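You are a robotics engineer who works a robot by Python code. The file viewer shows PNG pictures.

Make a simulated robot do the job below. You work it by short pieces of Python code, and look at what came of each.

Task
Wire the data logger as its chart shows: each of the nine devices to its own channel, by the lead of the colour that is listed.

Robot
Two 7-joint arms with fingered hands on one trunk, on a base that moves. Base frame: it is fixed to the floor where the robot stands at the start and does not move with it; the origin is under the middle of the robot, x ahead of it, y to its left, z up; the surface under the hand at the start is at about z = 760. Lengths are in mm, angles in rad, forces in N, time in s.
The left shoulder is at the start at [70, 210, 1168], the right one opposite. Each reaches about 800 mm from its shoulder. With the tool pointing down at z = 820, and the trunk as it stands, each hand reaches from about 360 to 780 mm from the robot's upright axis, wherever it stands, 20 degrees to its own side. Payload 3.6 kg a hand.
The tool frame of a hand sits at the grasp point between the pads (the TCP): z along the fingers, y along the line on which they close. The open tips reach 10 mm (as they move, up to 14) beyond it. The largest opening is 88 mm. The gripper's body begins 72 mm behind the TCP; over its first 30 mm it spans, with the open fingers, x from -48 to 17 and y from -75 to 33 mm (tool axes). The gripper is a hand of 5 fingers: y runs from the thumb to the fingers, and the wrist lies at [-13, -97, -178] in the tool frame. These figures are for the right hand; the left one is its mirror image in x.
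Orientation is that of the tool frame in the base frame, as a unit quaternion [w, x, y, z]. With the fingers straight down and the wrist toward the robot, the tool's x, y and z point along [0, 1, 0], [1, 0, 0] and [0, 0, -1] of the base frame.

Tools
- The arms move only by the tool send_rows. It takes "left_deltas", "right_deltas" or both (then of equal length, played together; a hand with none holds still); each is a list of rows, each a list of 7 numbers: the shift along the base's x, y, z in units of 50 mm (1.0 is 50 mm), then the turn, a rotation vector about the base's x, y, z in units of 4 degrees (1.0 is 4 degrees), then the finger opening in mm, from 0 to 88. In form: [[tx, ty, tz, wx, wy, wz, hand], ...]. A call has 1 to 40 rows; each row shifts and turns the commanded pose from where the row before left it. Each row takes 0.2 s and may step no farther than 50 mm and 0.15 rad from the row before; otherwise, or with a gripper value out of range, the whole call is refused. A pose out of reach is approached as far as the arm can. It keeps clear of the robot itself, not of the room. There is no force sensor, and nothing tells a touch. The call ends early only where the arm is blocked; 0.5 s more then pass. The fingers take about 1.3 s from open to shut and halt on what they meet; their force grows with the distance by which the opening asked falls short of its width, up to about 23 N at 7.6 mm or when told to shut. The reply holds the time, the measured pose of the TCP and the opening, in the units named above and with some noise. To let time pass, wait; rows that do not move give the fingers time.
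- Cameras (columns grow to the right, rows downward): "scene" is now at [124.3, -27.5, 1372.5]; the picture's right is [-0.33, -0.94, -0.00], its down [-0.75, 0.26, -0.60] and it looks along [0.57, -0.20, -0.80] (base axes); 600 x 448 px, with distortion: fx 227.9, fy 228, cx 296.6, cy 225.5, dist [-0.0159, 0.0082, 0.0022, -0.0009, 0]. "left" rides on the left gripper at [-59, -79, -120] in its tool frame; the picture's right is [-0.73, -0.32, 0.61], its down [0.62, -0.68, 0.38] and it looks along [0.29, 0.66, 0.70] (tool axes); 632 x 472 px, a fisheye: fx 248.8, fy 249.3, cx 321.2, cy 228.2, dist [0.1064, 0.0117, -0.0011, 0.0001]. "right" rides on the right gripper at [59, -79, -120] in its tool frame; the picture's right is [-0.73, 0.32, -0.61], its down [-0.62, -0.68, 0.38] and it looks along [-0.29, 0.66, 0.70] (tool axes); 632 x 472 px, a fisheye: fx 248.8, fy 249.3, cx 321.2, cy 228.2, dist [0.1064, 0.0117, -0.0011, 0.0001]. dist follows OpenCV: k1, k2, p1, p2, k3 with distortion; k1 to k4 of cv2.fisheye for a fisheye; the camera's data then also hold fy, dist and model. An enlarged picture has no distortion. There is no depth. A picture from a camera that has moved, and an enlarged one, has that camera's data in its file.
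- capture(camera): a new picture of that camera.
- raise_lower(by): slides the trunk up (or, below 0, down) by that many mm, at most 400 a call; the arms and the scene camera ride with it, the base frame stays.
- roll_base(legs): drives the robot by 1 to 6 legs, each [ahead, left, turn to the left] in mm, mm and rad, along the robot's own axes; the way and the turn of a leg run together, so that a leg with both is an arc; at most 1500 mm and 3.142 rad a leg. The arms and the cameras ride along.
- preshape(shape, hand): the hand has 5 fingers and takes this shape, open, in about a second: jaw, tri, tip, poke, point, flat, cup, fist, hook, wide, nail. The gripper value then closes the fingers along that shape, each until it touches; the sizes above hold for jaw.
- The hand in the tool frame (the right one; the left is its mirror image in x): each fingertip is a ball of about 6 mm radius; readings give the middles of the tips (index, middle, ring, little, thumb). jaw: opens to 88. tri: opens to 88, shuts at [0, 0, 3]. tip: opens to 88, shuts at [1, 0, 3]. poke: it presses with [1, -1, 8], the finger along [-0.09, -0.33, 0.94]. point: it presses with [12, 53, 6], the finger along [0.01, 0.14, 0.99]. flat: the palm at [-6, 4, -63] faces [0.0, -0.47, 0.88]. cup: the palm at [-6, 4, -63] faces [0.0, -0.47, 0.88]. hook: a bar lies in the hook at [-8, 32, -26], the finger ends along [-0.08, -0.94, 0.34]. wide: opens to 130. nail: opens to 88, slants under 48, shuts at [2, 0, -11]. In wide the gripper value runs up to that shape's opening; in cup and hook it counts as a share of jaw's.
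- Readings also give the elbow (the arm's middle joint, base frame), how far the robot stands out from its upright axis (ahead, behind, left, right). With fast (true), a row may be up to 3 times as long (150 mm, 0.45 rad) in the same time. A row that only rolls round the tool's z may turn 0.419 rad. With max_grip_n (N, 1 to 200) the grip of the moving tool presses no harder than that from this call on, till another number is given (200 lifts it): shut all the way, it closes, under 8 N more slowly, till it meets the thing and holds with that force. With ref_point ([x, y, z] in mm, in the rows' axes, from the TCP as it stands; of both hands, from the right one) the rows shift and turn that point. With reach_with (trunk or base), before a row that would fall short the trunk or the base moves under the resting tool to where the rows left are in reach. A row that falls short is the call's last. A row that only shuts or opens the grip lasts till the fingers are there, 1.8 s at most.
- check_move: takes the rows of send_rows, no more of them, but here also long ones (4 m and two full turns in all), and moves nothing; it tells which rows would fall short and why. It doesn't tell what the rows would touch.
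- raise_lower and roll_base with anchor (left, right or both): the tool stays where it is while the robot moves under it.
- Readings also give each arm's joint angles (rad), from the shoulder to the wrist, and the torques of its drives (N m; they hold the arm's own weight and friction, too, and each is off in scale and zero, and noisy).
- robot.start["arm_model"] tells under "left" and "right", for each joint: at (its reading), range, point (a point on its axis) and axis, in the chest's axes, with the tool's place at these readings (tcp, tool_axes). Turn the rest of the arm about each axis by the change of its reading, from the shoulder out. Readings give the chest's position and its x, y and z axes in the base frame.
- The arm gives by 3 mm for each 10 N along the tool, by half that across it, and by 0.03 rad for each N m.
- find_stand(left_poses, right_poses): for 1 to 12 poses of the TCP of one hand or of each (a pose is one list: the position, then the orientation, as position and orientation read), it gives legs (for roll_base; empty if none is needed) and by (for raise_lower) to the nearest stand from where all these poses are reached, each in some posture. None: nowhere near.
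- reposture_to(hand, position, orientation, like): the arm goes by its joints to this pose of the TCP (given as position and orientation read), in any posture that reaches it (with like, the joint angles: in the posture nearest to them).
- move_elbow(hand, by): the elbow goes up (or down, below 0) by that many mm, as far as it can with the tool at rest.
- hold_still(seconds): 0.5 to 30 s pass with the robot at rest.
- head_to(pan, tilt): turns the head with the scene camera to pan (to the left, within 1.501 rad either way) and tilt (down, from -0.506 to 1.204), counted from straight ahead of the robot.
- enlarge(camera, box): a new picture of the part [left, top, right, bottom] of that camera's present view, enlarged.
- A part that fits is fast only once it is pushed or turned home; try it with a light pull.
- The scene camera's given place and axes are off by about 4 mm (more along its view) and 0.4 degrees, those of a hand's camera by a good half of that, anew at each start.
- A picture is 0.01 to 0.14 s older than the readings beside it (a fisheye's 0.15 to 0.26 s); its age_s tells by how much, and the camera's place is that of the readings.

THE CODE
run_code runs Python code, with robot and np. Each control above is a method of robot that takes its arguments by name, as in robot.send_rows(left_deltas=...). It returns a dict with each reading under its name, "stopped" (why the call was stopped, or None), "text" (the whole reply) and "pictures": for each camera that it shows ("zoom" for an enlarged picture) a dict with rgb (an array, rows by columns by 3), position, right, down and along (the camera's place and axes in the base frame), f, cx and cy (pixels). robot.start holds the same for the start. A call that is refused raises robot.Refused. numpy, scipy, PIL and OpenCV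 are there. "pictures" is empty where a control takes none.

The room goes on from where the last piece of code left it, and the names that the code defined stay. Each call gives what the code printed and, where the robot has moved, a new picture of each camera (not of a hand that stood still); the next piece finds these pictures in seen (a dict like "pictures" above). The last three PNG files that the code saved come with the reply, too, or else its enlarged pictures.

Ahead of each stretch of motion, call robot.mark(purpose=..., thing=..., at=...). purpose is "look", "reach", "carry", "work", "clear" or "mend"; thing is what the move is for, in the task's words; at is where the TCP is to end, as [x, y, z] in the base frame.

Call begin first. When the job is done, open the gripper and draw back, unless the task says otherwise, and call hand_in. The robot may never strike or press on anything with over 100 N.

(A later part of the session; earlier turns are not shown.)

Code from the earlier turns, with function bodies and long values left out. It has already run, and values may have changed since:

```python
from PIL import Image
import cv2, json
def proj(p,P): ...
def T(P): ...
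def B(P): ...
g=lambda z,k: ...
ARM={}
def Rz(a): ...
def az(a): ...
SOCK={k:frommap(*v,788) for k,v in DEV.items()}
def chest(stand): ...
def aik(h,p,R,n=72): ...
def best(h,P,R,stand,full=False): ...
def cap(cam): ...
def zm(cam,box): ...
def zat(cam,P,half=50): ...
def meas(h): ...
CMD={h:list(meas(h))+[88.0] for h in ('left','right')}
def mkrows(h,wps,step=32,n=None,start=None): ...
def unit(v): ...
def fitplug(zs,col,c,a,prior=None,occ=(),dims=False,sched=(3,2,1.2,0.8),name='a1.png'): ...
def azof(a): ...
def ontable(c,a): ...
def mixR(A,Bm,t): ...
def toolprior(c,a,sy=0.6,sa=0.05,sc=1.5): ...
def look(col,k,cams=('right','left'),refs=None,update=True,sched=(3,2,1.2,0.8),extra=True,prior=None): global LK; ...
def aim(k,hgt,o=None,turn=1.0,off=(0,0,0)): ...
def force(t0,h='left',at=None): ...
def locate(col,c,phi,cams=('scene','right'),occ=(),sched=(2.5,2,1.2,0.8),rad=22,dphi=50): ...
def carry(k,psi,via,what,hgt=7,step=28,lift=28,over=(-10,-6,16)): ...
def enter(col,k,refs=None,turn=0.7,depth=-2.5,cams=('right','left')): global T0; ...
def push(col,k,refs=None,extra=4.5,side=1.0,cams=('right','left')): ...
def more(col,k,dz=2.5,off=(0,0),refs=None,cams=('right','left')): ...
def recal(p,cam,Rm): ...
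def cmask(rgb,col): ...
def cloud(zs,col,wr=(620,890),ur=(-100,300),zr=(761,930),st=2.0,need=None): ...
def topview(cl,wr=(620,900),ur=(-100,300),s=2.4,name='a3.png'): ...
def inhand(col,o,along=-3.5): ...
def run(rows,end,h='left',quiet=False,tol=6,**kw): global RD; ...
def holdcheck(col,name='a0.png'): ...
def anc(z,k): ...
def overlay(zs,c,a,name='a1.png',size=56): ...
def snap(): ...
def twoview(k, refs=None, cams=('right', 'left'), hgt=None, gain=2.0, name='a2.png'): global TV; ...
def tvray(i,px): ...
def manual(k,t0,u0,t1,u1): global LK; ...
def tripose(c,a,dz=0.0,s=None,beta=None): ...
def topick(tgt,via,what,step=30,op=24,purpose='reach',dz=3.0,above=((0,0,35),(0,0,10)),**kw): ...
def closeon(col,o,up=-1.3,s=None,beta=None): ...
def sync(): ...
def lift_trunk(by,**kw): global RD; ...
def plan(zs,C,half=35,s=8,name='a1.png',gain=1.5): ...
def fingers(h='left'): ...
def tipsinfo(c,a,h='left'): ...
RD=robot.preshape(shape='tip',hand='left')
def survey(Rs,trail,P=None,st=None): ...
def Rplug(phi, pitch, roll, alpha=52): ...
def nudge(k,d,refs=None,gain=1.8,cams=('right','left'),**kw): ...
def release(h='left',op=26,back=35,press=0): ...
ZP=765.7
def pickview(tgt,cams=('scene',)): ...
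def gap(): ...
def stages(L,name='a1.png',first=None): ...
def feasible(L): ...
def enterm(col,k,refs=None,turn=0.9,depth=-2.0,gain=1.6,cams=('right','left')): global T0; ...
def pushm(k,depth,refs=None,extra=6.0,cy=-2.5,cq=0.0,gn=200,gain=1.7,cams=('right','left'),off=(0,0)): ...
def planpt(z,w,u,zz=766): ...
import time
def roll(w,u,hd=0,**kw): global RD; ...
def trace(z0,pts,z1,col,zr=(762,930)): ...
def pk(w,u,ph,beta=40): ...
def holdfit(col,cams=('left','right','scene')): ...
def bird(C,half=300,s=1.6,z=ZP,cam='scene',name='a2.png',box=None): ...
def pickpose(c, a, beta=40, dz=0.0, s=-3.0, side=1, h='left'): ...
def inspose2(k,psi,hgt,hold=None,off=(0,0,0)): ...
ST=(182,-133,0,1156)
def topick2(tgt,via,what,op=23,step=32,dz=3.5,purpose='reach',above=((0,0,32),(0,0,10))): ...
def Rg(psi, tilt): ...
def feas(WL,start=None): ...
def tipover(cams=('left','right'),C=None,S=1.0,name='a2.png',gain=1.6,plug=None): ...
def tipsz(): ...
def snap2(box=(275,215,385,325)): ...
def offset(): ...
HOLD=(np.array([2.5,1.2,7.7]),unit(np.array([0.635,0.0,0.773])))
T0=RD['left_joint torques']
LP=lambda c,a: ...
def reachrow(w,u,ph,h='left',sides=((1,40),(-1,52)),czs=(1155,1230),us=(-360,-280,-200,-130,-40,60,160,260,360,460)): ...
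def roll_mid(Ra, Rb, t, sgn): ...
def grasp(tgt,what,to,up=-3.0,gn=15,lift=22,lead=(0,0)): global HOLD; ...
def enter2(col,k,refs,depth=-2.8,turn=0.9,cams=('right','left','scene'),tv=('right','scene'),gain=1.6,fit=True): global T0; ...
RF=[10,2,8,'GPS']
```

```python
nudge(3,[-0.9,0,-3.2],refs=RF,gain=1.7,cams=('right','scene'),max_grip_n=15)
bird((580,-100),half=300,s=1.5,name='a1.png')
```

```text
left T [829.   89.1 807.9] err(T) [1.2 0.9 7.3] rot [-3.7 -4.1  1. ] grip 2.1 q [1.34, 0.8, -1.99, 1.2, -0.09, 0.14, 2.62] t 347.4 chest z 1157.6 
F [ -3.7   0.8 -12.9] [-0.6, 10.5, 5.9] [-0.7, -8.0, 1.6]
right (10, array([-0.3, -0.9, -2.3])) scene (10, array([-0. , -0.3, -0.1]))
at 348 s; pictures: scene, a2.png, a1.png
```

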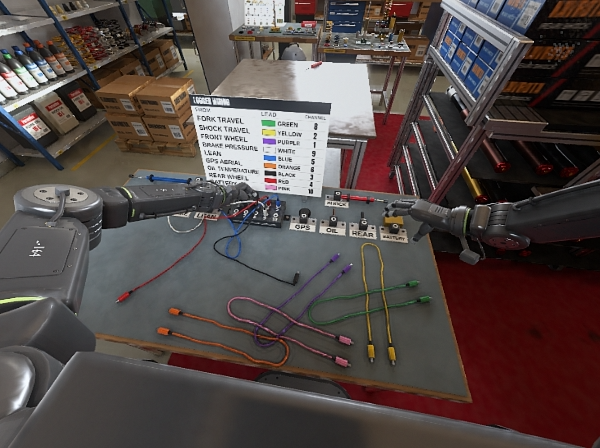

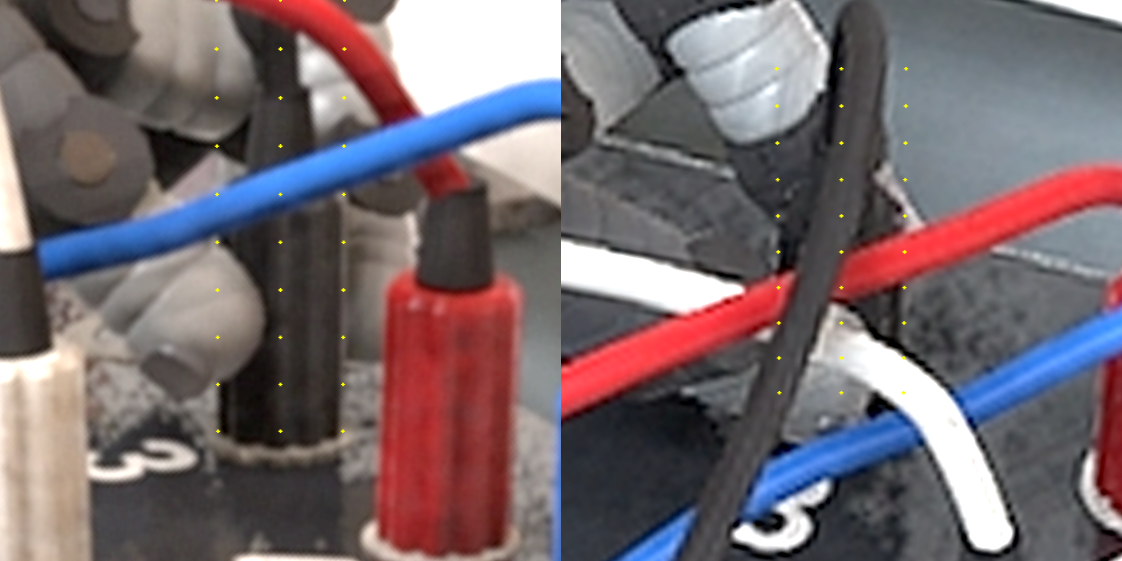

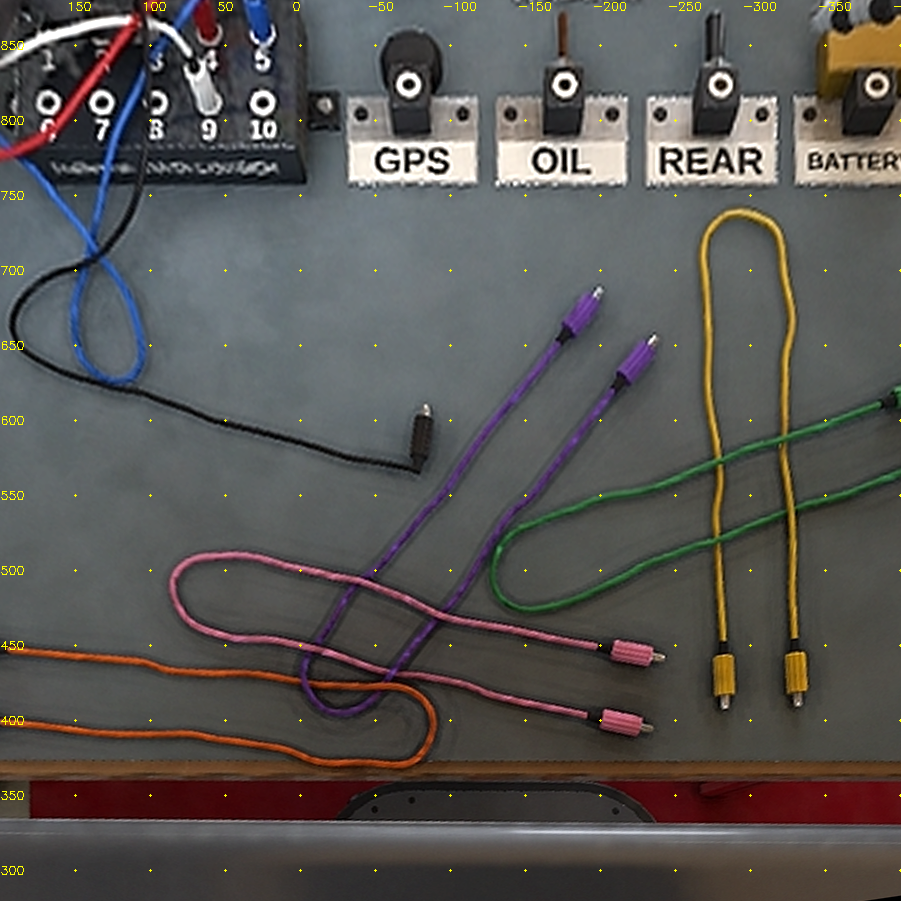

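```python
C=B([589,-81,ZP]); cap('scene'); cap('right'); zs=[zat('scene',C),zat('right',C,40)]
plan(zs,C,half=35,s=7,gain=2.2,name='a2.png')
o=fitplug(zs,'black',C,az(-7-13.9),prior=ontable,sched=(3,2,1.2,0.8)); print(T(o['c']),azof(o['a'])+13.9,o['n'],o['inl'])
PK=dict(beta=52,side=-1,s=-3); Pp,Rp=pickpose(o['c'],o['a'],dz=3,**PK); H=(np.array([2,0.5,6]),unit(np.array([0.62,0.0,0.78])))
print(best('left',Pp,Rp,ST)[0],[(ps,round(best('left',*inspose2('OIL',ps,5,H),ST)[0],2)) for ps in (-30,-15,0,15,30,45)])
```

```text
[588.  -81.5 766.1] -8.942578866075346 46 1.0
0.3932836387755345 [(-30, np.float64(0.46)), (-15, np.float64(0.72)), (0, np.float64(0.76)), (15, np.float64(0.72)), (30, np.float64(0.46)), (45, np.float64(0.34))]
at 348 s; pictures: a2.png, a1.png
```

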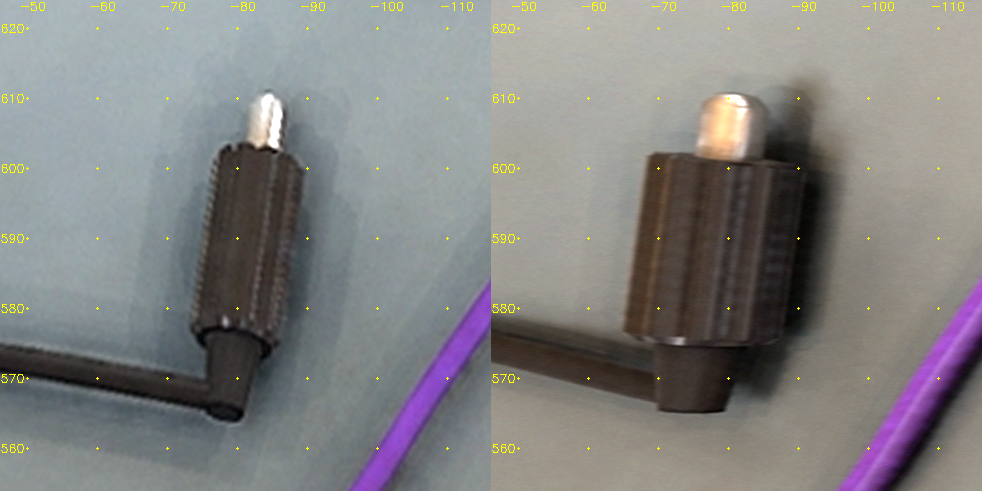

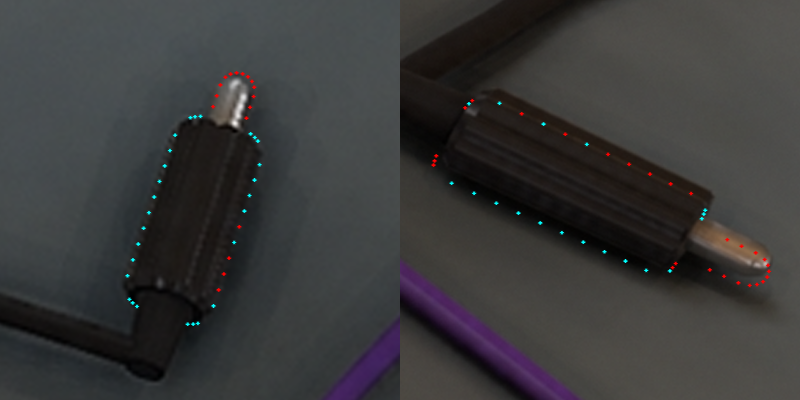

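```python
tgt=dict(c=B([588.5,-81.7,ZP]),a=az(-7.5-13.9)); PK=dict(beta=52,side=-1,s=-3)
P,R=meas('left'); Pp,Rp=pickpose(tgt['c'],tgt['a'],dz=3,**PK); Pb=P+R@np.array([0,-4,-42.])
via=[(Pb,R,22),(B([805,110,900]),mixR(R,Rp,0.12),22),(B([720,30,915]),mixR(R,Rp,0.5),22),(B([620,-65,860]),mixR(R,Rp,0.9),22)]
WL=via+[(Pp+[0,0,32],Rp,22),(Pp,Rp,22)]; ok=feas(WL); print(ok)
H=(np.array([2,0.5,6]),unit(np.array([0.62,0.0,0.78]))); Pi,Ri=inspose2('OIL',5,7,H)
ok2=feas(WL+[(Pp+[0,0,30],Rp),(B([690,-130,850]),mixR(Rp,Ri,0.45)),(B([785,-168,855]),mixR(Rp,Ri,0.93)),(Pi+[0,0,12],Ri),(Pi-[0,0,20],Ri)]); print(ok2)
if ok[0] and ok2[0]:
    release(op=21); topick2(tgt,via,'black lead, second plug',op=22,step=36)
    time.sleep(0.3); pickview(tgt,cams=('right',))
```

```text
(True, 'every row is in reach')
(True, 'every row is in reach')
left T [583.4 -78.9 771.8] err(T) [0.  1.7 0.9] rot [ 0.4 -2.5  0.3] grip 21.9 q [1.17, 0.8, -2.17, 2.14, -0.61, -0.67, 0.63] t 354.7 chest z 1158.4 
index along -2.4 across -14.2 up 4.1; thumb along -4.0 across 19.0 up 4.7
at 355 s; pictures: scene, left, a1.png
```

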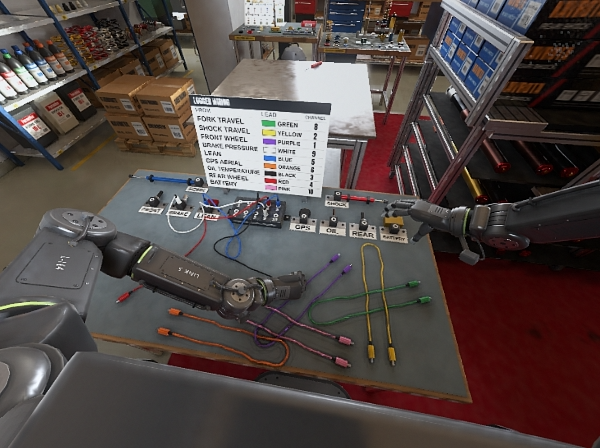

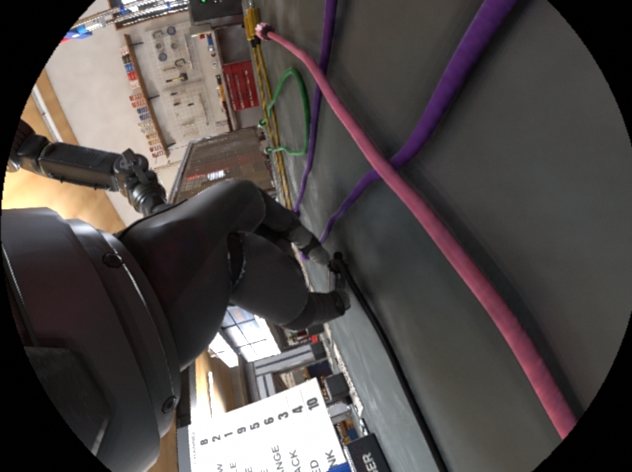

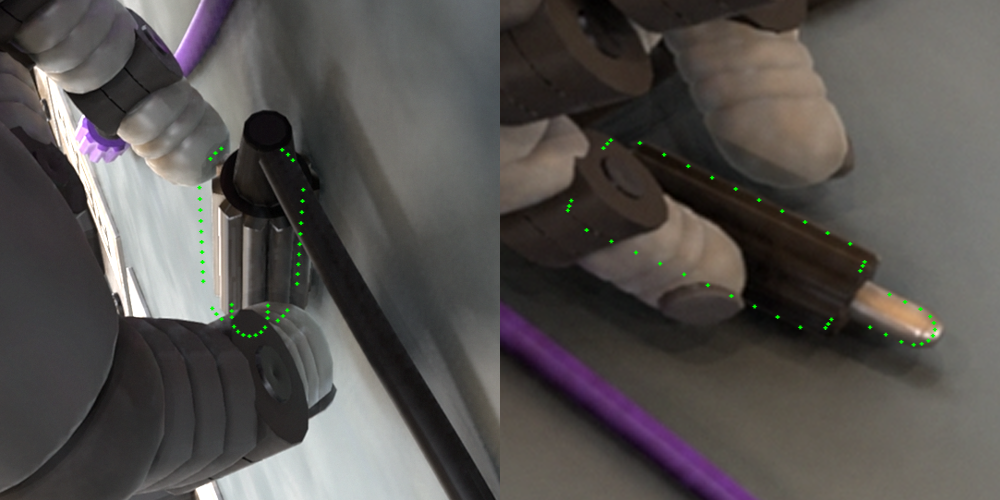

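```python
def grasp(tgt,up=-3.0,gn=15):
    global HOLD
    t0=RD['left_joint torques']; P,R=meas('left'); Pn,Rn=pickpose(tgt['c'],tgt['a'],dz=up,**PK); D=Rz((azof(Rn[:,1])-azof(R[:,1])+180)%360-180)
    Pc=CMD['left'][0]+Pn-P; Pc[2]=Pn[2]
    rows,e=mkrows('left',[(Pc,D@CMD['left'][1],22)],3.5); run(rows,e,quiet=True,tol=9); F=force(t0)[0]; print('down',tipsz(),F)
    if F[2]>-4: rows,e=mkrows('left',[(e[0]-[0,0,1.8],None,22)],3.5); run(rows,e,quiet=True,tol=9); print('down',tipsz(),force(t0)[0])
    e=(e[0],e[1],0.)
    run([[0,0,0,0,0,0,0.]],e,max_grip_n=6,quiet=True,tol=9)
    run([[0,0,0,0,0,0,0.]]*2,e,max_grip_n=gn,quiet=True,tol=9); print('firm',tipsz(),force(t0)[0],round(gap(),1))
    b=np.radians(PK['beta']); a=np.array([-PK['side']*np.cos(b),0,np.sin(b)])
    HOLD=(np.array([0,0,3.8])-PK['s']*a,a)
    assert gap()>15
def carry2(WL,Pi,Ri,what,step=28):
    L1=WL; L2=[(Pi,Ri)]
    ok=feas(L1+L2)
    if not ok[0]: print(ok); raise RuntimeError('reach')
    robot.mark(purpose='carry',thing=what,at=[float(x) for x in Pi])
    r1,e=mkrows('left',L1,step); r2,e=mkrows('left',L2,8,start=e); run(r1+r2,e); print(tipsz(),round(gap(),1)); time.sleep(0.4)
tgt=dict(c=B([589,-81.5,ZP]),a=az(-7.5-13.9))
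grasp(tgt)
P0,R0,_=CMD['left']; Pi,Ri=inspose2('OIL',5,8)
carry2([(P0+[0,0,28],R0),(B([690,-130,850]),mixR(R0,Ri,0.45)),(B([785,-168,855]),mixR(R0,Ri,0.93)),(Pi+B([-1,0,14]),Ri)],Pi,Ri,'black plug to OIL')
RF=['GPS','REAR','SHOCK']; o=look('black','OIL',cams=('right','left','scene'),refs=RF,prior=LP); offset()
twoview('OIL',refs=RF,cams=('right','scene'),gain=1.6)
```

```text
down TCPz 767.3 cmd 764.4 idx 765.5 thb 766.1  [0.3, 15.4, 3.3] [1.2, -16.7, 3.4] [ 0.7  0.1 -6.4]
firm TCPz 767.7 cmd 764.4 idx 764.6 thb 766.5  [0.0, 12.1, 5.2] [0.4, -7.0, 2.4] [ 0.8  3.9 -8.5] 19.1
left T [ 804.8 -173.3  824.9] err(T) [ 0.2 -0.3  0.8] rot [-2.8  4.5 -1.9] grip 3.4 q [1.1, 0.38, -1.5, 1.35, 0.6, -0.6, 1.65] t 363.8 chest z 1156.8 
TCPz 824.9 cmd 824.1 idx 821.9 thb 823.0  [0.0, 10.2, 3.8] [0.0, -10.0, 2.5] 20.2
right ring ('OIL', array([-1.1,  0.1, -1.1]), np.float64(7.73)); left ring ('REAR', array([ 0.4, -1.7,  1.4]), np.float64(7.55)); scene ring ('OIL', array([ 0. , -0.3,  0.1]), np.float64(7.64)); 
hold c [-1.6  0.2  3.6] a [61.6  3.4 78.7] alpha -38.0
tip-sock [ 1.2 -1.4 13. ] tilt% [ 3. -0.] n 52 1.0
offset out 1.5  along 0.6  y 0.1 gap 20.2
right ('OIL', array([-1. ,  0. , -1.1])) scene ('OIL', array([-0. , -0.4,  0. ]))
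at 364 s; pictures: scene, left, a1.png, a2.png
```

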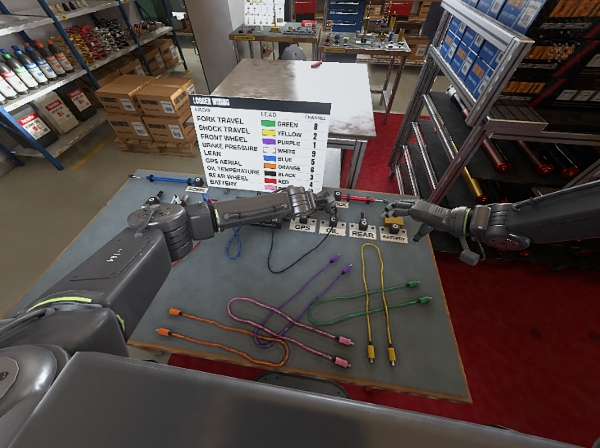

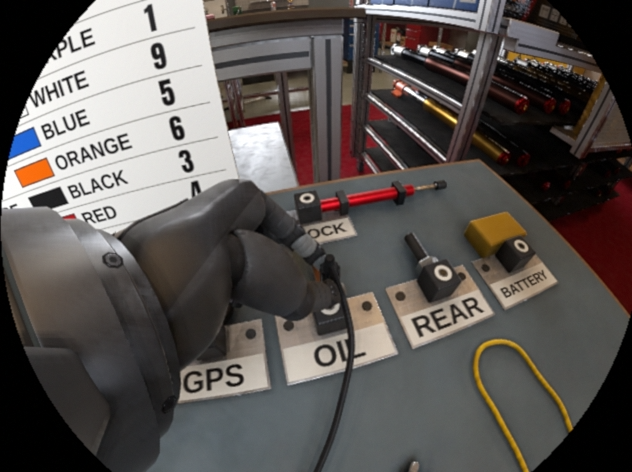

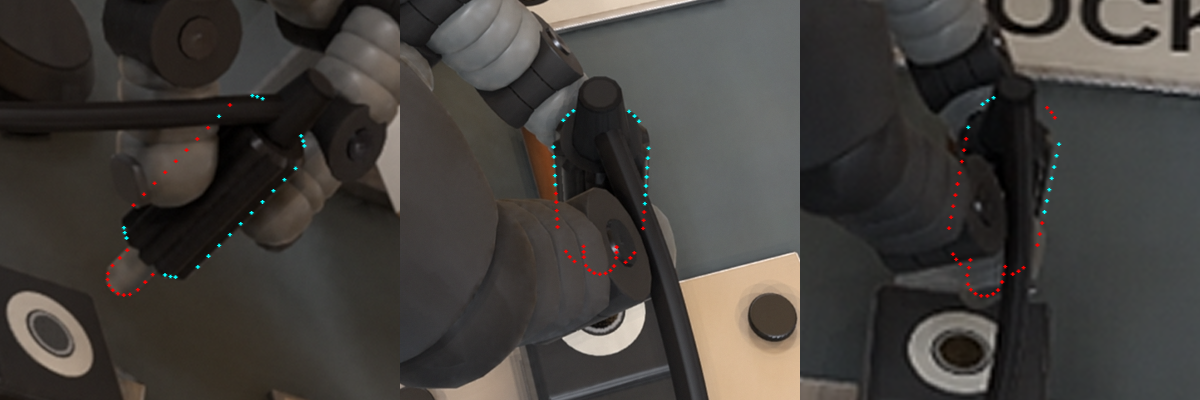

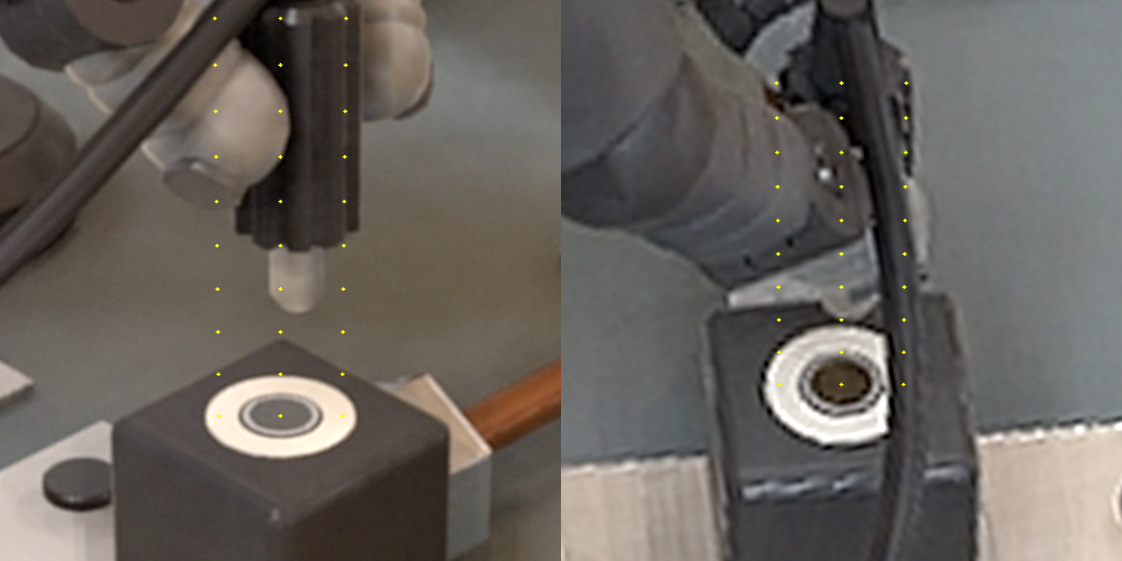

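```python
LK['tip']=SOCK['OIL']+B([1.5,-0.9,12.8]); LK['a']=unit(B([0.01,0,-1]))
enter2('black','OIL',RF)
```

```text
left T [ 804.3 -172.3  811. ] err(T) [ 0.9 -0.2  2.5] rot [-2.6  3.7 -0.1] grip 3.5 q [1.08, 0.37, -1.5, 1.32, 0.6, -0.58, 1.64] t 366.0 chest z 1158.0 
[-2.7  1.4 -3.1] TCPz 811.0 cmd 808.5 idx 807.4 thb 809.2  [-0.4, 8.9, 4.7] [0.0, -10.0, 2.5]
right ring ('OIL', array([-1.1,  0.3, -1. ]), np.float64(7.71)); left ring ('REAR', array([0.7, 0.2, 0.2]), np.float64(7.67)); scene ring ('REAR', array([ 0. , -0.3,  0.1]), np.float64(7.68)); 
hold c [0.5 0.4 4.9] a [60.   0.5 80. ] alpha -36.9
tip-sock [-0.1 -0.  -3.2] tilt% [-0.5 -2.2] n 49 0.96
right ('OIL', array([-1. ,  0.2, -1. ])) scene ('REAR', array([-0.1, -0.4,  0. ]))
at 366 s; pictures: scene, left, a1.png, a2.png
```

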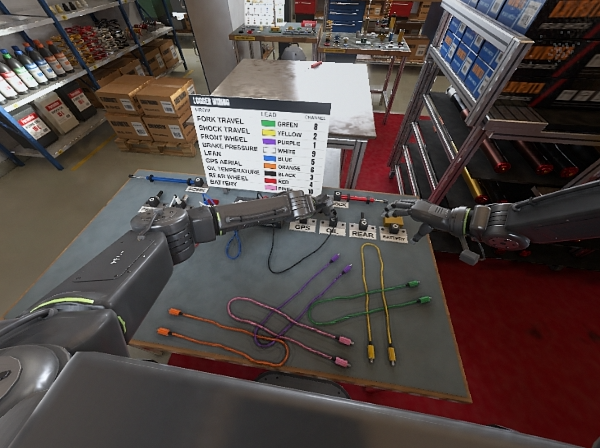

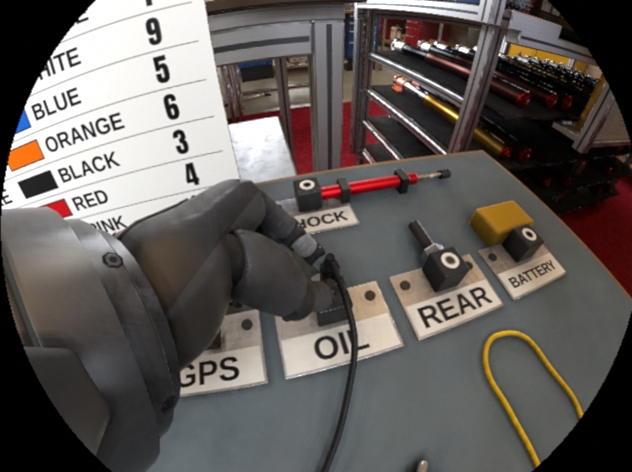

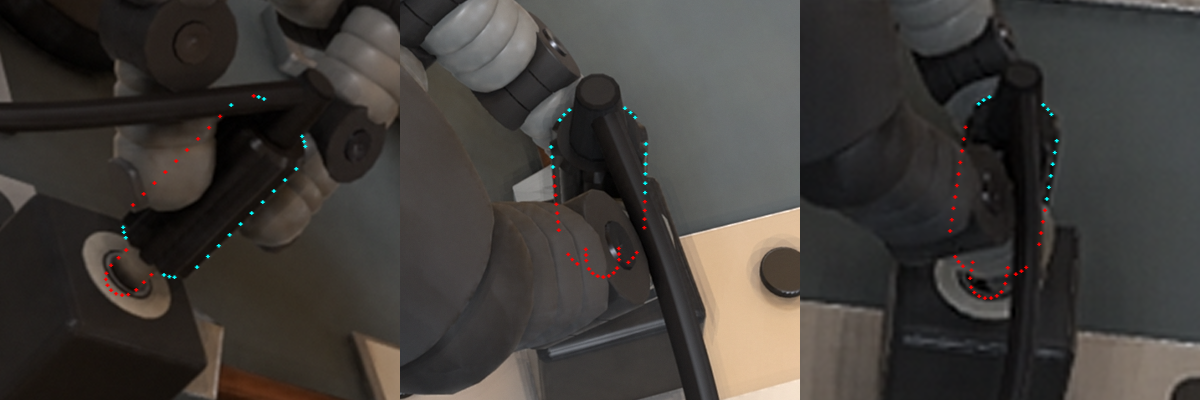

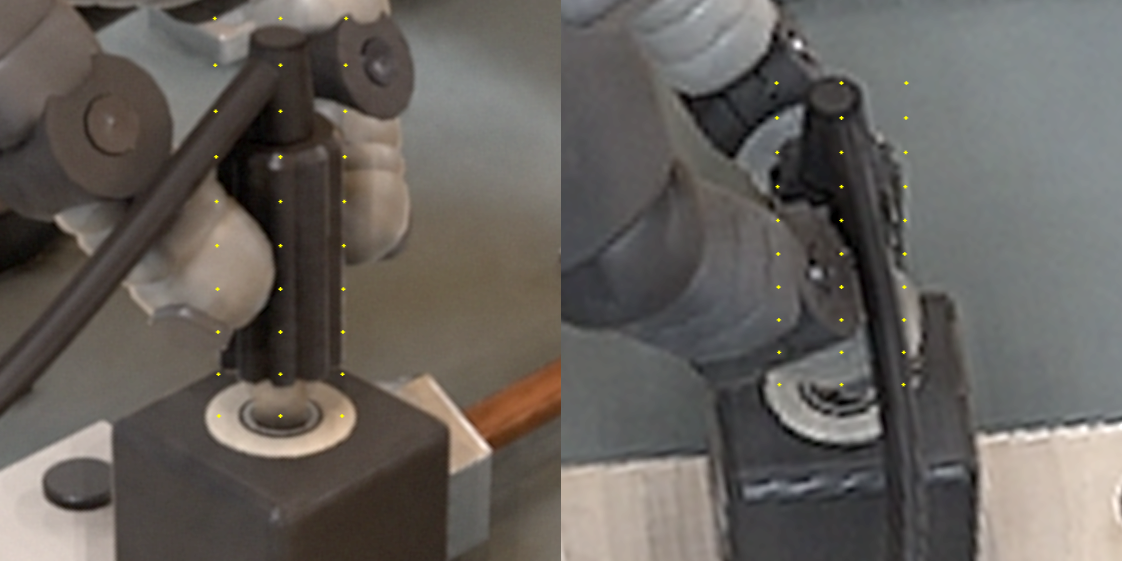

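```python
pushm('OIL',3.0,refs=RF,extra=5.0,cy=-1.3,gn=15,gain=1.7,cams=('right','scene'),off=(0,-0.3))
```

```text
left T [ 803.  -171.7  804. ] err(T) [1.  0.9 7.1] rot [-6.4  0.4 -2. ] grip 3.0 q [1.06, 0.36, -1.49, 1.3, 0.58, -0.56, 1.64] t 367.5 chest z 1158.0 
F [ -5.   -0.2 -10.2] [-1.1, 8.9, 3.6] [-2.3, -10.4, 2.8]
right ('GPS', array([-1.3,  0.4, -0.8])) scene ('REAR', array([-0.1, -0.5,  0. ]))
at 368 s; pictures: scene, left, a2.png
```

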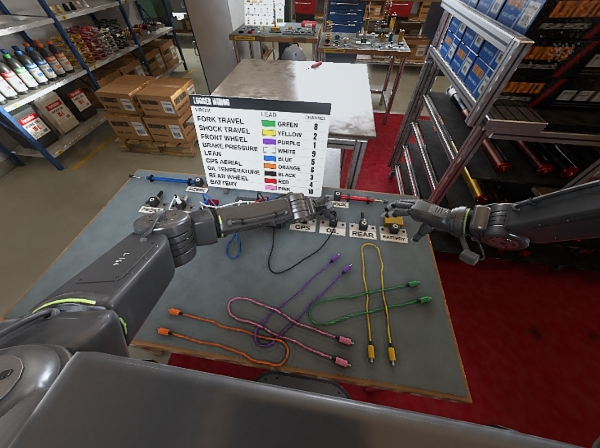

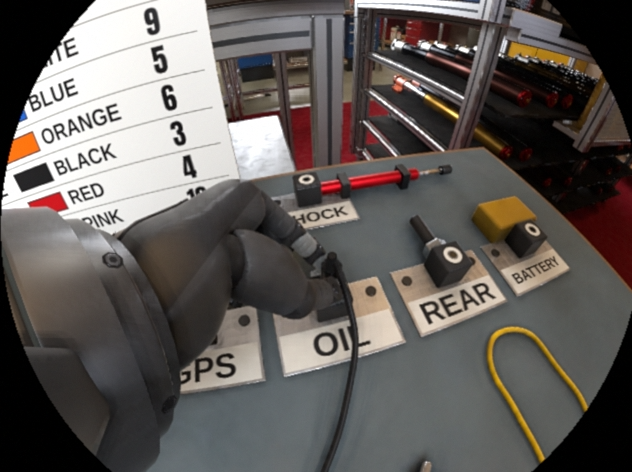

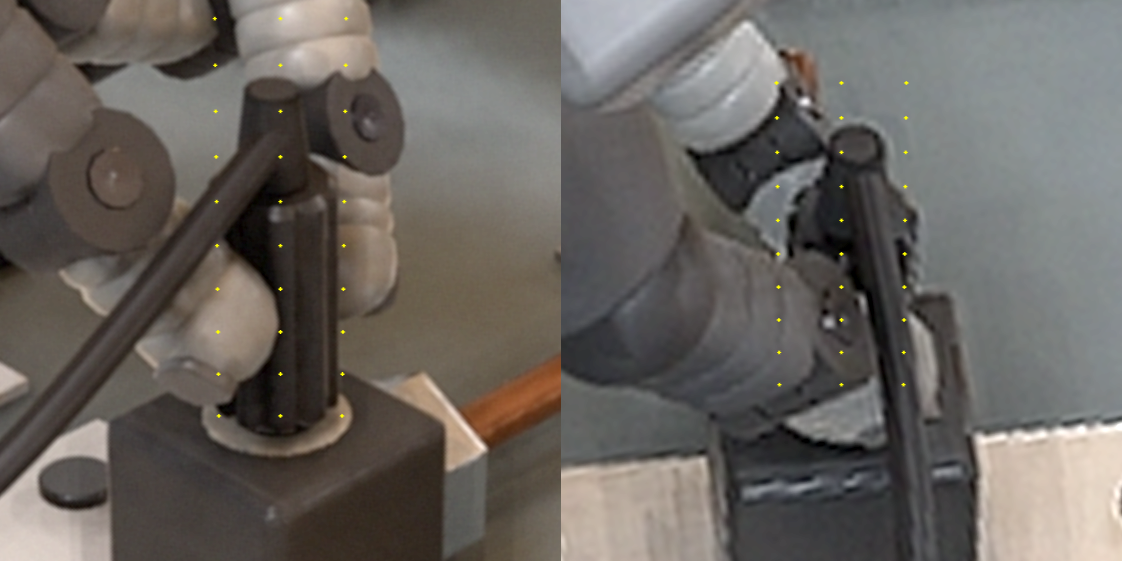

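```python
nudge('OIL',[1.3,1.4,-3.0],refs=RF,gain=1.7,cams=('right','scene'),max_grip_n=15)
bird((580,-100),half=300,s=1.5,name='a1.png')
```

```text
left T [ 803.3 -171.5  803.4] err(T) [ 0.  -0.4  9.5] rot [-9.2 -0.3 -4.6] grip 3.5 q [1.06, 0.36, -1.49, 1.29, 0.59, -0.55, 1.64] t 368.3 chest z 1157.9 
F [ -3.7   0.7 -14.7] [-1.1, 8.9, 3.6] [-2.3, -10.4, 2.8]
right ('GPS', array([ 0.5, -1.2, -1.3])) scene ('REAR', array([-0.1, -0.4,  0. ]))
at 368 s; pictures: scene, a2.png, a1.png
```

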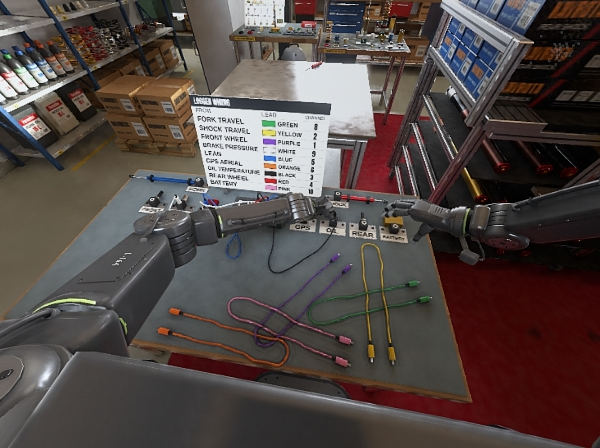

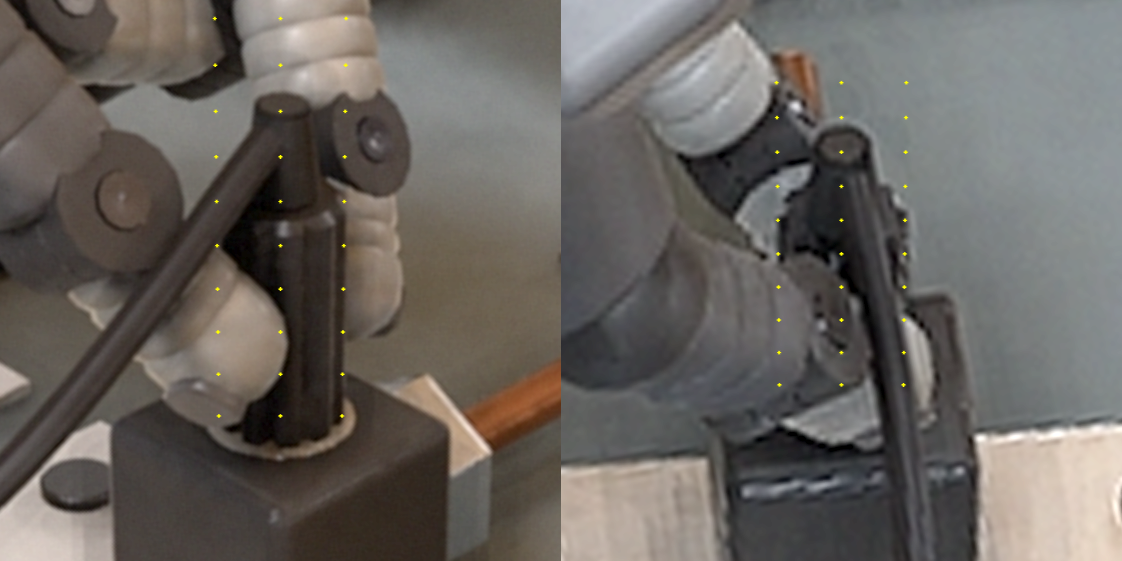

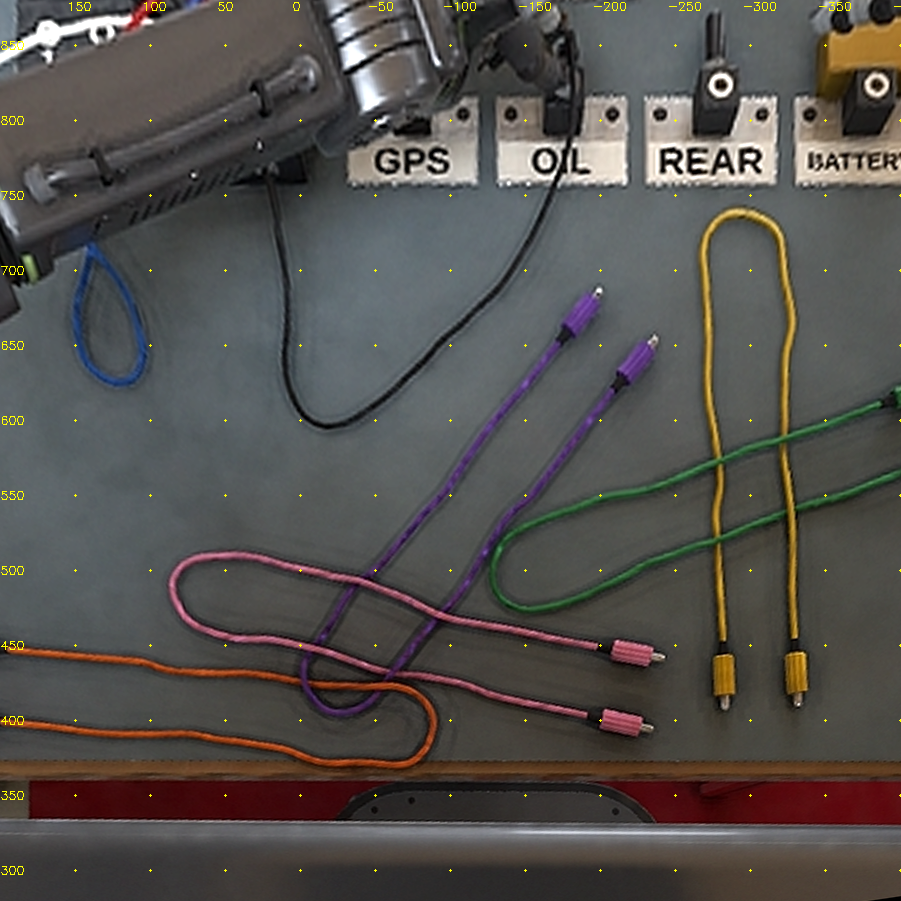

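```python
HA=(np.array([-1,0.5,6.5]),unit(np.array([-0.77,0,0.63]))); HB=(np.array([1.5,0.5,6]),unit(np.array([0.63,0.0,0.78])))
def pp(w,u,ph,side): return pickpose(B([w,u,ZP]),az(ph-13.9),40 if side>0 else 50,side=side)
items=[('pinkA',pp(445,-222,-102,1)),('c10A',inspose2(10,-80,5,HA)),('pnk2A',pp(398,-215,-102,1)),('pnk2B',pp(398,-215,-102,-1)),('BATA',inspose2('BATTERY',-80,5,HA)),('BATB',inspose2('BATTERY',0,5,HB)),('purB',pp(669,-188,-39,-1)),('c1B',inspose2(1,10,5,HB)),('c2B',inspose2(2,10,5,HB)),('c2A',inspose2(2,-90,5,HA)),('yelA',pp(430,-283,181,1)),('SHOA',inspose2('SHOCK',-70,5,HA)),('SHOB',inspose2('SHOCK',20,5,HB)),('red2B',pp(468,375,142,-1)),('REARB',inspose2('REAR',10,5,HB)),('grnA',pp(619,-409,-68,1)),('grnB',pp(619,-409,-68,-1)),('c8A',inspose2(8,-90,5,HA)),('oraB',pp(449,217,86,-1)),('c6B',inspose2(6,30,5,HB))]
print('          ',' '.join('%5s'%n for n,_ in items))
for u0 in (-133,-200,-250,-300):
  for cz in (1155,1190,1225):
    print('%5d %4d'%(u0,cz),' '.join('%5.2f'%max(best('left',P,R,(183,u0,0,cz))[0],-1) for _,(P,R) in items))
```

```text
pinkA  c10A pnk2A pnk2B  BATA  BATB  purB   c1B   c2B   c2A  yelA  SHOA  SHOB red2B REARB  grnA  grnB   c8A  oraB   c6B
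 -133 1155  0.14  0.81 -0.64  0.58 -0.07 -0.01  0.92  0.85  0.92  1.01  0.54 -1.00 -1.00  0.13  0.45  0.10  0.12  0.93  0.13  0.90
 -133 1190  0.29  0.90 -0.24  0.57 -1.00 -1.00  0.87  0.75  0.83  0.91  0.52 -1.00 -1.00  0.14  0.41  0.05 -1.00  1.02  0.26  0.98
 -133 1225  0.52  1.00  0.24  0.54 -1.00 -1.00  0.82  0.61  0.70  0.79  0.48 -1.00 -1.00  0.14  0.35 -0.03 -1.00  1.09  0.39  1.04
 -200 1155  0.14  0.84 -0.64  0.54  0.27  0.35  0.91  0.64  0.76  0.86  0.69  0.41  0.23  0.27  0.66  0.14  0.40  1.04  0.17  1.03
 -200 1190  0.29  0.93 -0.24  0.53  0.23  0.29  0.96  0.51  0.65  0.76  0.68  0.19 -1.00  0.26  0.63  0.20  0.34  1.08  0.29  1.10
 -200 1225  0.46  1.03  0.33  0.51  0.15  0.19  0.95  0.32  0.49  0.62  0.66 -1.00 -1.00  0.30  0.58  0.25  0.25  0.97  0.41  1.00
 -250 1155  0.17  0.90 -0.28  0.48  0.45  0.52  0.90  0.38  0.57  0.70  0.67  0.54  0.36  0.37  0.80  0.14  0.57  0.96  0.24  1.06
 -250 1190  0.29  0.99 -0.04  0.48  0.42  0.48  0.89  0.15  0.43  0.57  0.67  0.38  0.11  0.36  0.77  0.24  0.52  0.95  0.36  0.96
 -250 1225  0.42  1.09  0.36  0.49  0.37  0.41  0.90 -1.00  0.19  0.40  0.68  0.05 -1.00  0.43  0.72  0.30  0.45  0.85  0.46  0.85
 -300 1155  0.16  0.99  0.10  0.42  0.61  0.67  0.83 -1.00  0.25  0.45  0.65  0.61  0.41  0.46  0.86  0.16  0.69  0.82  0.33  0.88
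 -300 1190  0.29  1.07  0.23  0.45  0.58  0.63  0.83 -1.00 -1.00  0.26  0.66  0.46  0.19  0.49  0.89  0.28  0.64  0.80  0.45  0.78
 -300 1225  0.41  1.03  0.36  0.46  0.54  0.58  0.81 -1.00 -1.00 -1.00  0.65  0.23 -1.00  0.55  0.85  0.42  0.59  0.67  0.51  0.65
at 368 s; pictures: none, as the robot has not moved
```

```python
cap('scene'); zs=[zat('scene',B([555,-300,ZP]),50)]; plan(zs,B([555,-300,762]),half=65,s=5,gain=1.7,name='a1.png')
zs=[zat('scene',B([450,-45,ZP]),50)]; plan(zs,B([450,-45,762]),half=70,s=5,gain=1.9,name='a2.png')
o1=locate('pink',B([445,-222,0]),-102-13.9,cams=('scene',)); cap('right'); z=zat('right',B([790,40,820]),45); Image.fromarray(g(z,1.5)).save('a3.png')
plan([zat('scene',B([555,-300,ZP]),50)],B([555,-300,762]),half=65,s=5,gain=1.7,name='a1.png')
```

```text
pink [ 444.8 -221.2  765.9] phi(table) -97.0 29 0.97
at 368 s; pictures: a2.png, a3.png, a1.png
```

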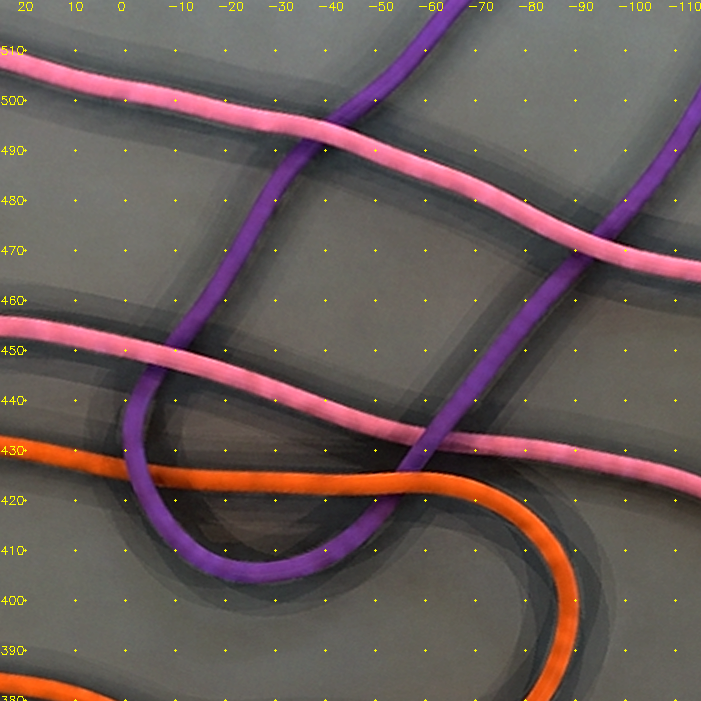

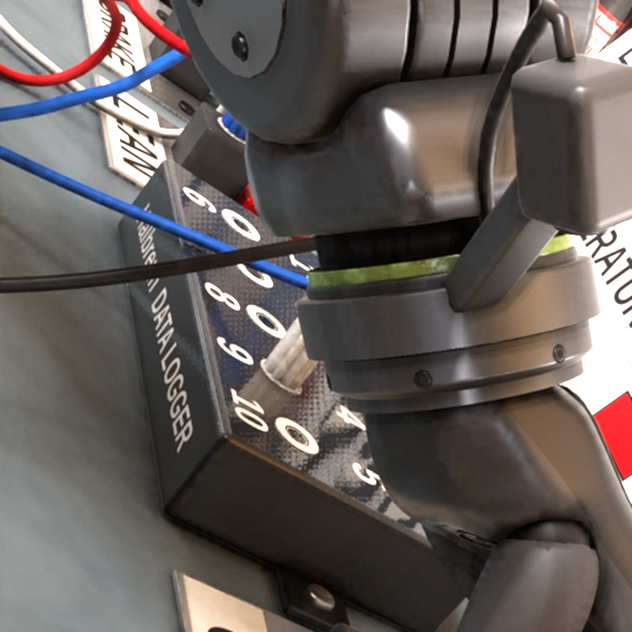

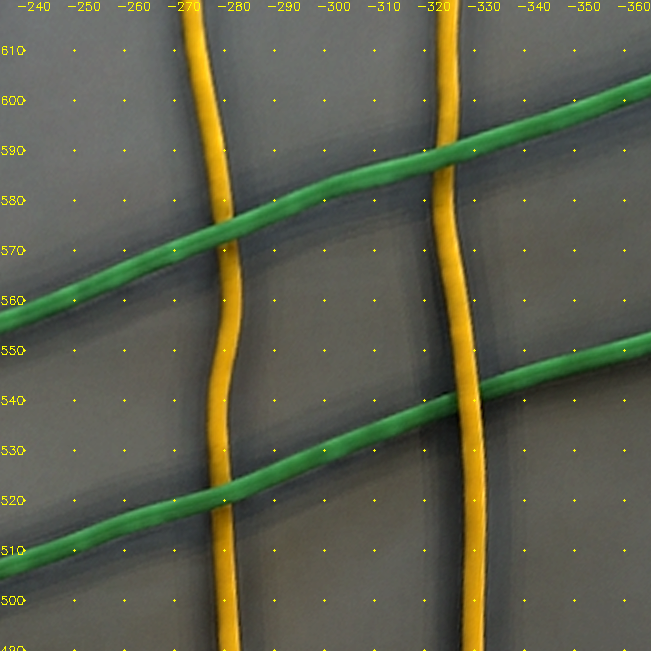

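```python
tgt=locate('red',B([467,374,0]),142-13.9,cams=('scene',),dphi=25)
for b in (44,48,52,56):
    print(b,[round(float(best('left',*pickpose(tgt['c'],tgt['a'],b,side=-1),(183,u0,0,1158))[0]),2) for u0 in (-133,-180,-230)])
PK=dict(beta=52,side=-1,s=-3.5); P,R=meas('left'); Pp,Rp=pickpose(tgt['c'],tgt['a'],dz=3,**PK); Pb=P+R@np.array([0,-4,-42.])
print(best('left',Pp,Rp,(183,-133,0,1158))[1].round(2),best('left',Pp,Rp,(183,-230,0,1158))[1].round(2),RD['left_joint angles'])
via=[(Pb,R,22),(B([720,-60,900]),mixR(R,Rp,0.2),22),(B([560,200,900]),mixR(R,Rp,0.65),22),(B([475,355,840]),mixR(R,Rp,0.97),22)]
print(feas(via+[(Pp+[0,0,32],Rp,22),(Pp-[0,0,6],Rp,22)]))
```

```text
code22:64: RuntimeWarning: Mean of empty slice.
  return dict(c=c,a=a,D=D,n=n,inl=float((np.abs(r_)<2).mean().round(2)),ims=ims)
numpy/_core/_methods.py:144: RuntimeWarning: invalid value encountered in scalar divide
  ret = ret.dtype.type(ret / rcount)
red [443.  398.  765.7] phi(table) 117.0 0 nan
44 [0.18, 0.29, 0.41]
48 [0.17, 0.25, 0.37]
52 [0.16, 0.22, 0.31]
56 [0.15, 0.25, 0.3]
[ 1.3 -0.2  2.4  2.1 -2.6  0.8  0.1] [ 1.1 -0.1  2.1  1.9  0.2 -0.7 -2.6] [1.058, 0.361, -1.494, 1.286, 0.59, -0.546, 1.635]
(False, 'left hand would fall short: row 12, 13, 14, 15, 16, 17, 18 (row 12: joint 3, 6 at its end (1 is at the shoulder); short by 5.0 mm and 0.017 rad; anoth')
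at 368 s; pictures: scene, a1.png
```

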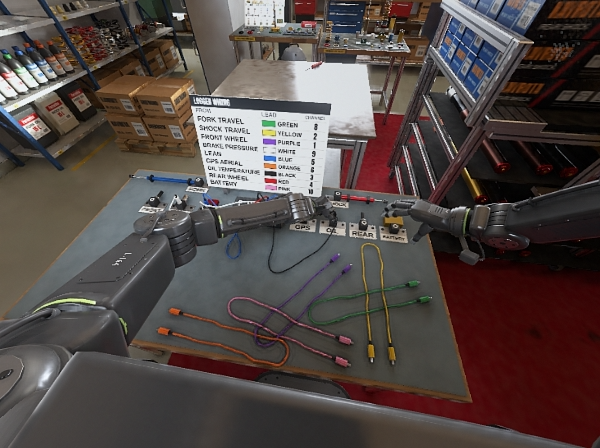

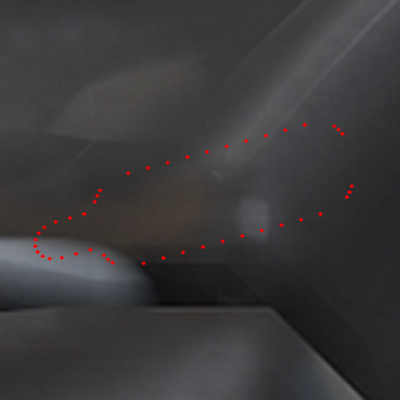

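```python
def bestf(P,R,stand,h='left'):
    c,C=chest(stand); r=aik(h,C.T@(P-c),C.T@R)
    if r is None: return (-9,None)
    Q,E,W,cl=r; mg=np.minimum(Q-ARM[h]['lo'],ARM[h]['hi']-Q); mg[:,3]=np.minimum(Q[:,3]-0.3,ARM[h]['hi'][3]-Q[:,3])
    sc=np.minimum(mg.min(1),np.minimum(cl/60,(E[:,2]+c[2]-880)/100)); sc[Q[:,2]>0.3]=-9; i=sc.argmax()
    return float(sc[i]),Q[i]
c=B([467,374,ZP])
for b in (40,46,52):
  for cz in (1158,1230):
    print(b,cz,[round(bestf(*pickpose(c,az(142-13.9),b,side=-1),(183,u0,0,cz))[0],2) for u0 in (-133,-230,-280,-330,-380)])
print(bestf(*pickpose(c,az(142-13.9),46,side=-1),(183,-330,0,1200))[1].round(2))
for u0 in (-133,-230):
  print('heading scan',u0)
  for side,b in ((-1,50),(1,40),(-1,0),(1,0)):
    print(side,b,[(ph,round(bestf(*pickpose(c,az(ph-13.9),b,side=side),(183,u0,0,1158))[0],2)) for ph in (60,80,100,120,142,160,180,200,220,240)])
```

```text
40 1158 [-0.09, 0.06, 0.16, 0.32, 0.49]
40 1230 [-0.01, 0.2, 0.33, 0.47, 0.62]
46 1158 [-0.16, -0.0, 0.1, 0.25, 0.4]
46 1230 [-0.05, 0.14, 0.24, 0.39, 0.56]
52 1158 [-0.2, -0.05, 0.04, 0.17, 0.35]
52 1230 [-0.03, 0.09, 0.18, 0.32, 0.49]
[ 1.2  1.3 -2.2  1.3  0.6 -1.1  1.4]
heading scan -133
-1 50 [(60, 0.44), (80, 0.22), (100, 0.35), (120, 0.01), (142, -0.17), (160, -0.13), (180, -0.13), (200, -0.14), (220, -0.22), (240, -0.31)]
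1 40 [(60, -0.16), (80, -0.13), (100, -0.1), (120, -0.1), (142, -0.12), (160, -0.19), (180, -0.27), (200, -0.26), (220, -0.13), (240, 0.1)]
-1 0 [(60, 0.77), (80, 0.64), (100, 0.52), (120, 0.43), (142, 0.38), (160, 0.38), (180, 0.3), (200, 0.18), (220, 0.11), (240, 0.06)]
1 0 [(60, 0.07), (80, 0.03), (100, -0.0), (120, 0.02), (142, 0.06), (160, 0.11), (180, 0.29), (200, 0.55), (220, 0.77), (240, 0.77)]
heading scan -230
-1 50 [(60, 0.64), (80, 0.54), (100, 0.29), (120, 0.12), (142, -0.06), (160, -0.05), (180, -0.06), (200, -0.11), (220, -9), (240, -9)]
1 40 [(60, -0.06), (80, -0.06), (100, -0.05), (120, -0.11), (142, -0.38), (160, -9), (180, -9), (200, -9), (220, -9), (240, -9)]
-1 0 [(60, 0.71), (80, 0.8), (100, 0.76), (120, 0.75), (142, 0.68), (160, 0.65), (180, 0.5), (200, 0.36), (220, 0.15), (240, 0.01)]
1 0 [(60, 0.03), (80, -0.01), (100, -0.04), (120, -0.08), (142, -0.12), (160, -0.11), (180, -0.02), (200, 0.15), (220, 0.4), (240, 0.69)]
at 368 s; pictures: none, as the robot has not moved
```

```python
p=cap('scene'); z=zm('scene',[250,340,490,440]); im=g(z,1.8).copy()
for w in (400,425,450):
    for u in (-440,-457,-475):
        uv=proj(z,B([w,u,0])); cv2.circle(im,(int(uv[0]),int(uv[1])),2,(255,255,0),-1)
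x,y,h=RD['robot x, y, heading']; b0=T([x,y,0])
for du in (-200,-100,0,100,200):
  for zz in (0,200):
    uv=proj(z,B([b0[0]+230,b0[1]+du,zz])); cv2.circle(im,(int(uv[0]),int(uv[1])),2,(0,255,255) if zz else (0,255,0),-1)
Image.fromarray(cv2.resize(im,None,fx=2,fy=2)).save('a1.png'); print(b0,RD['stands out'])
```

```text
[ 182.3 -133.     0. ] [653.0, 267.0, 359.0, 449.0]
at 368 s; pictures: a1.png
```

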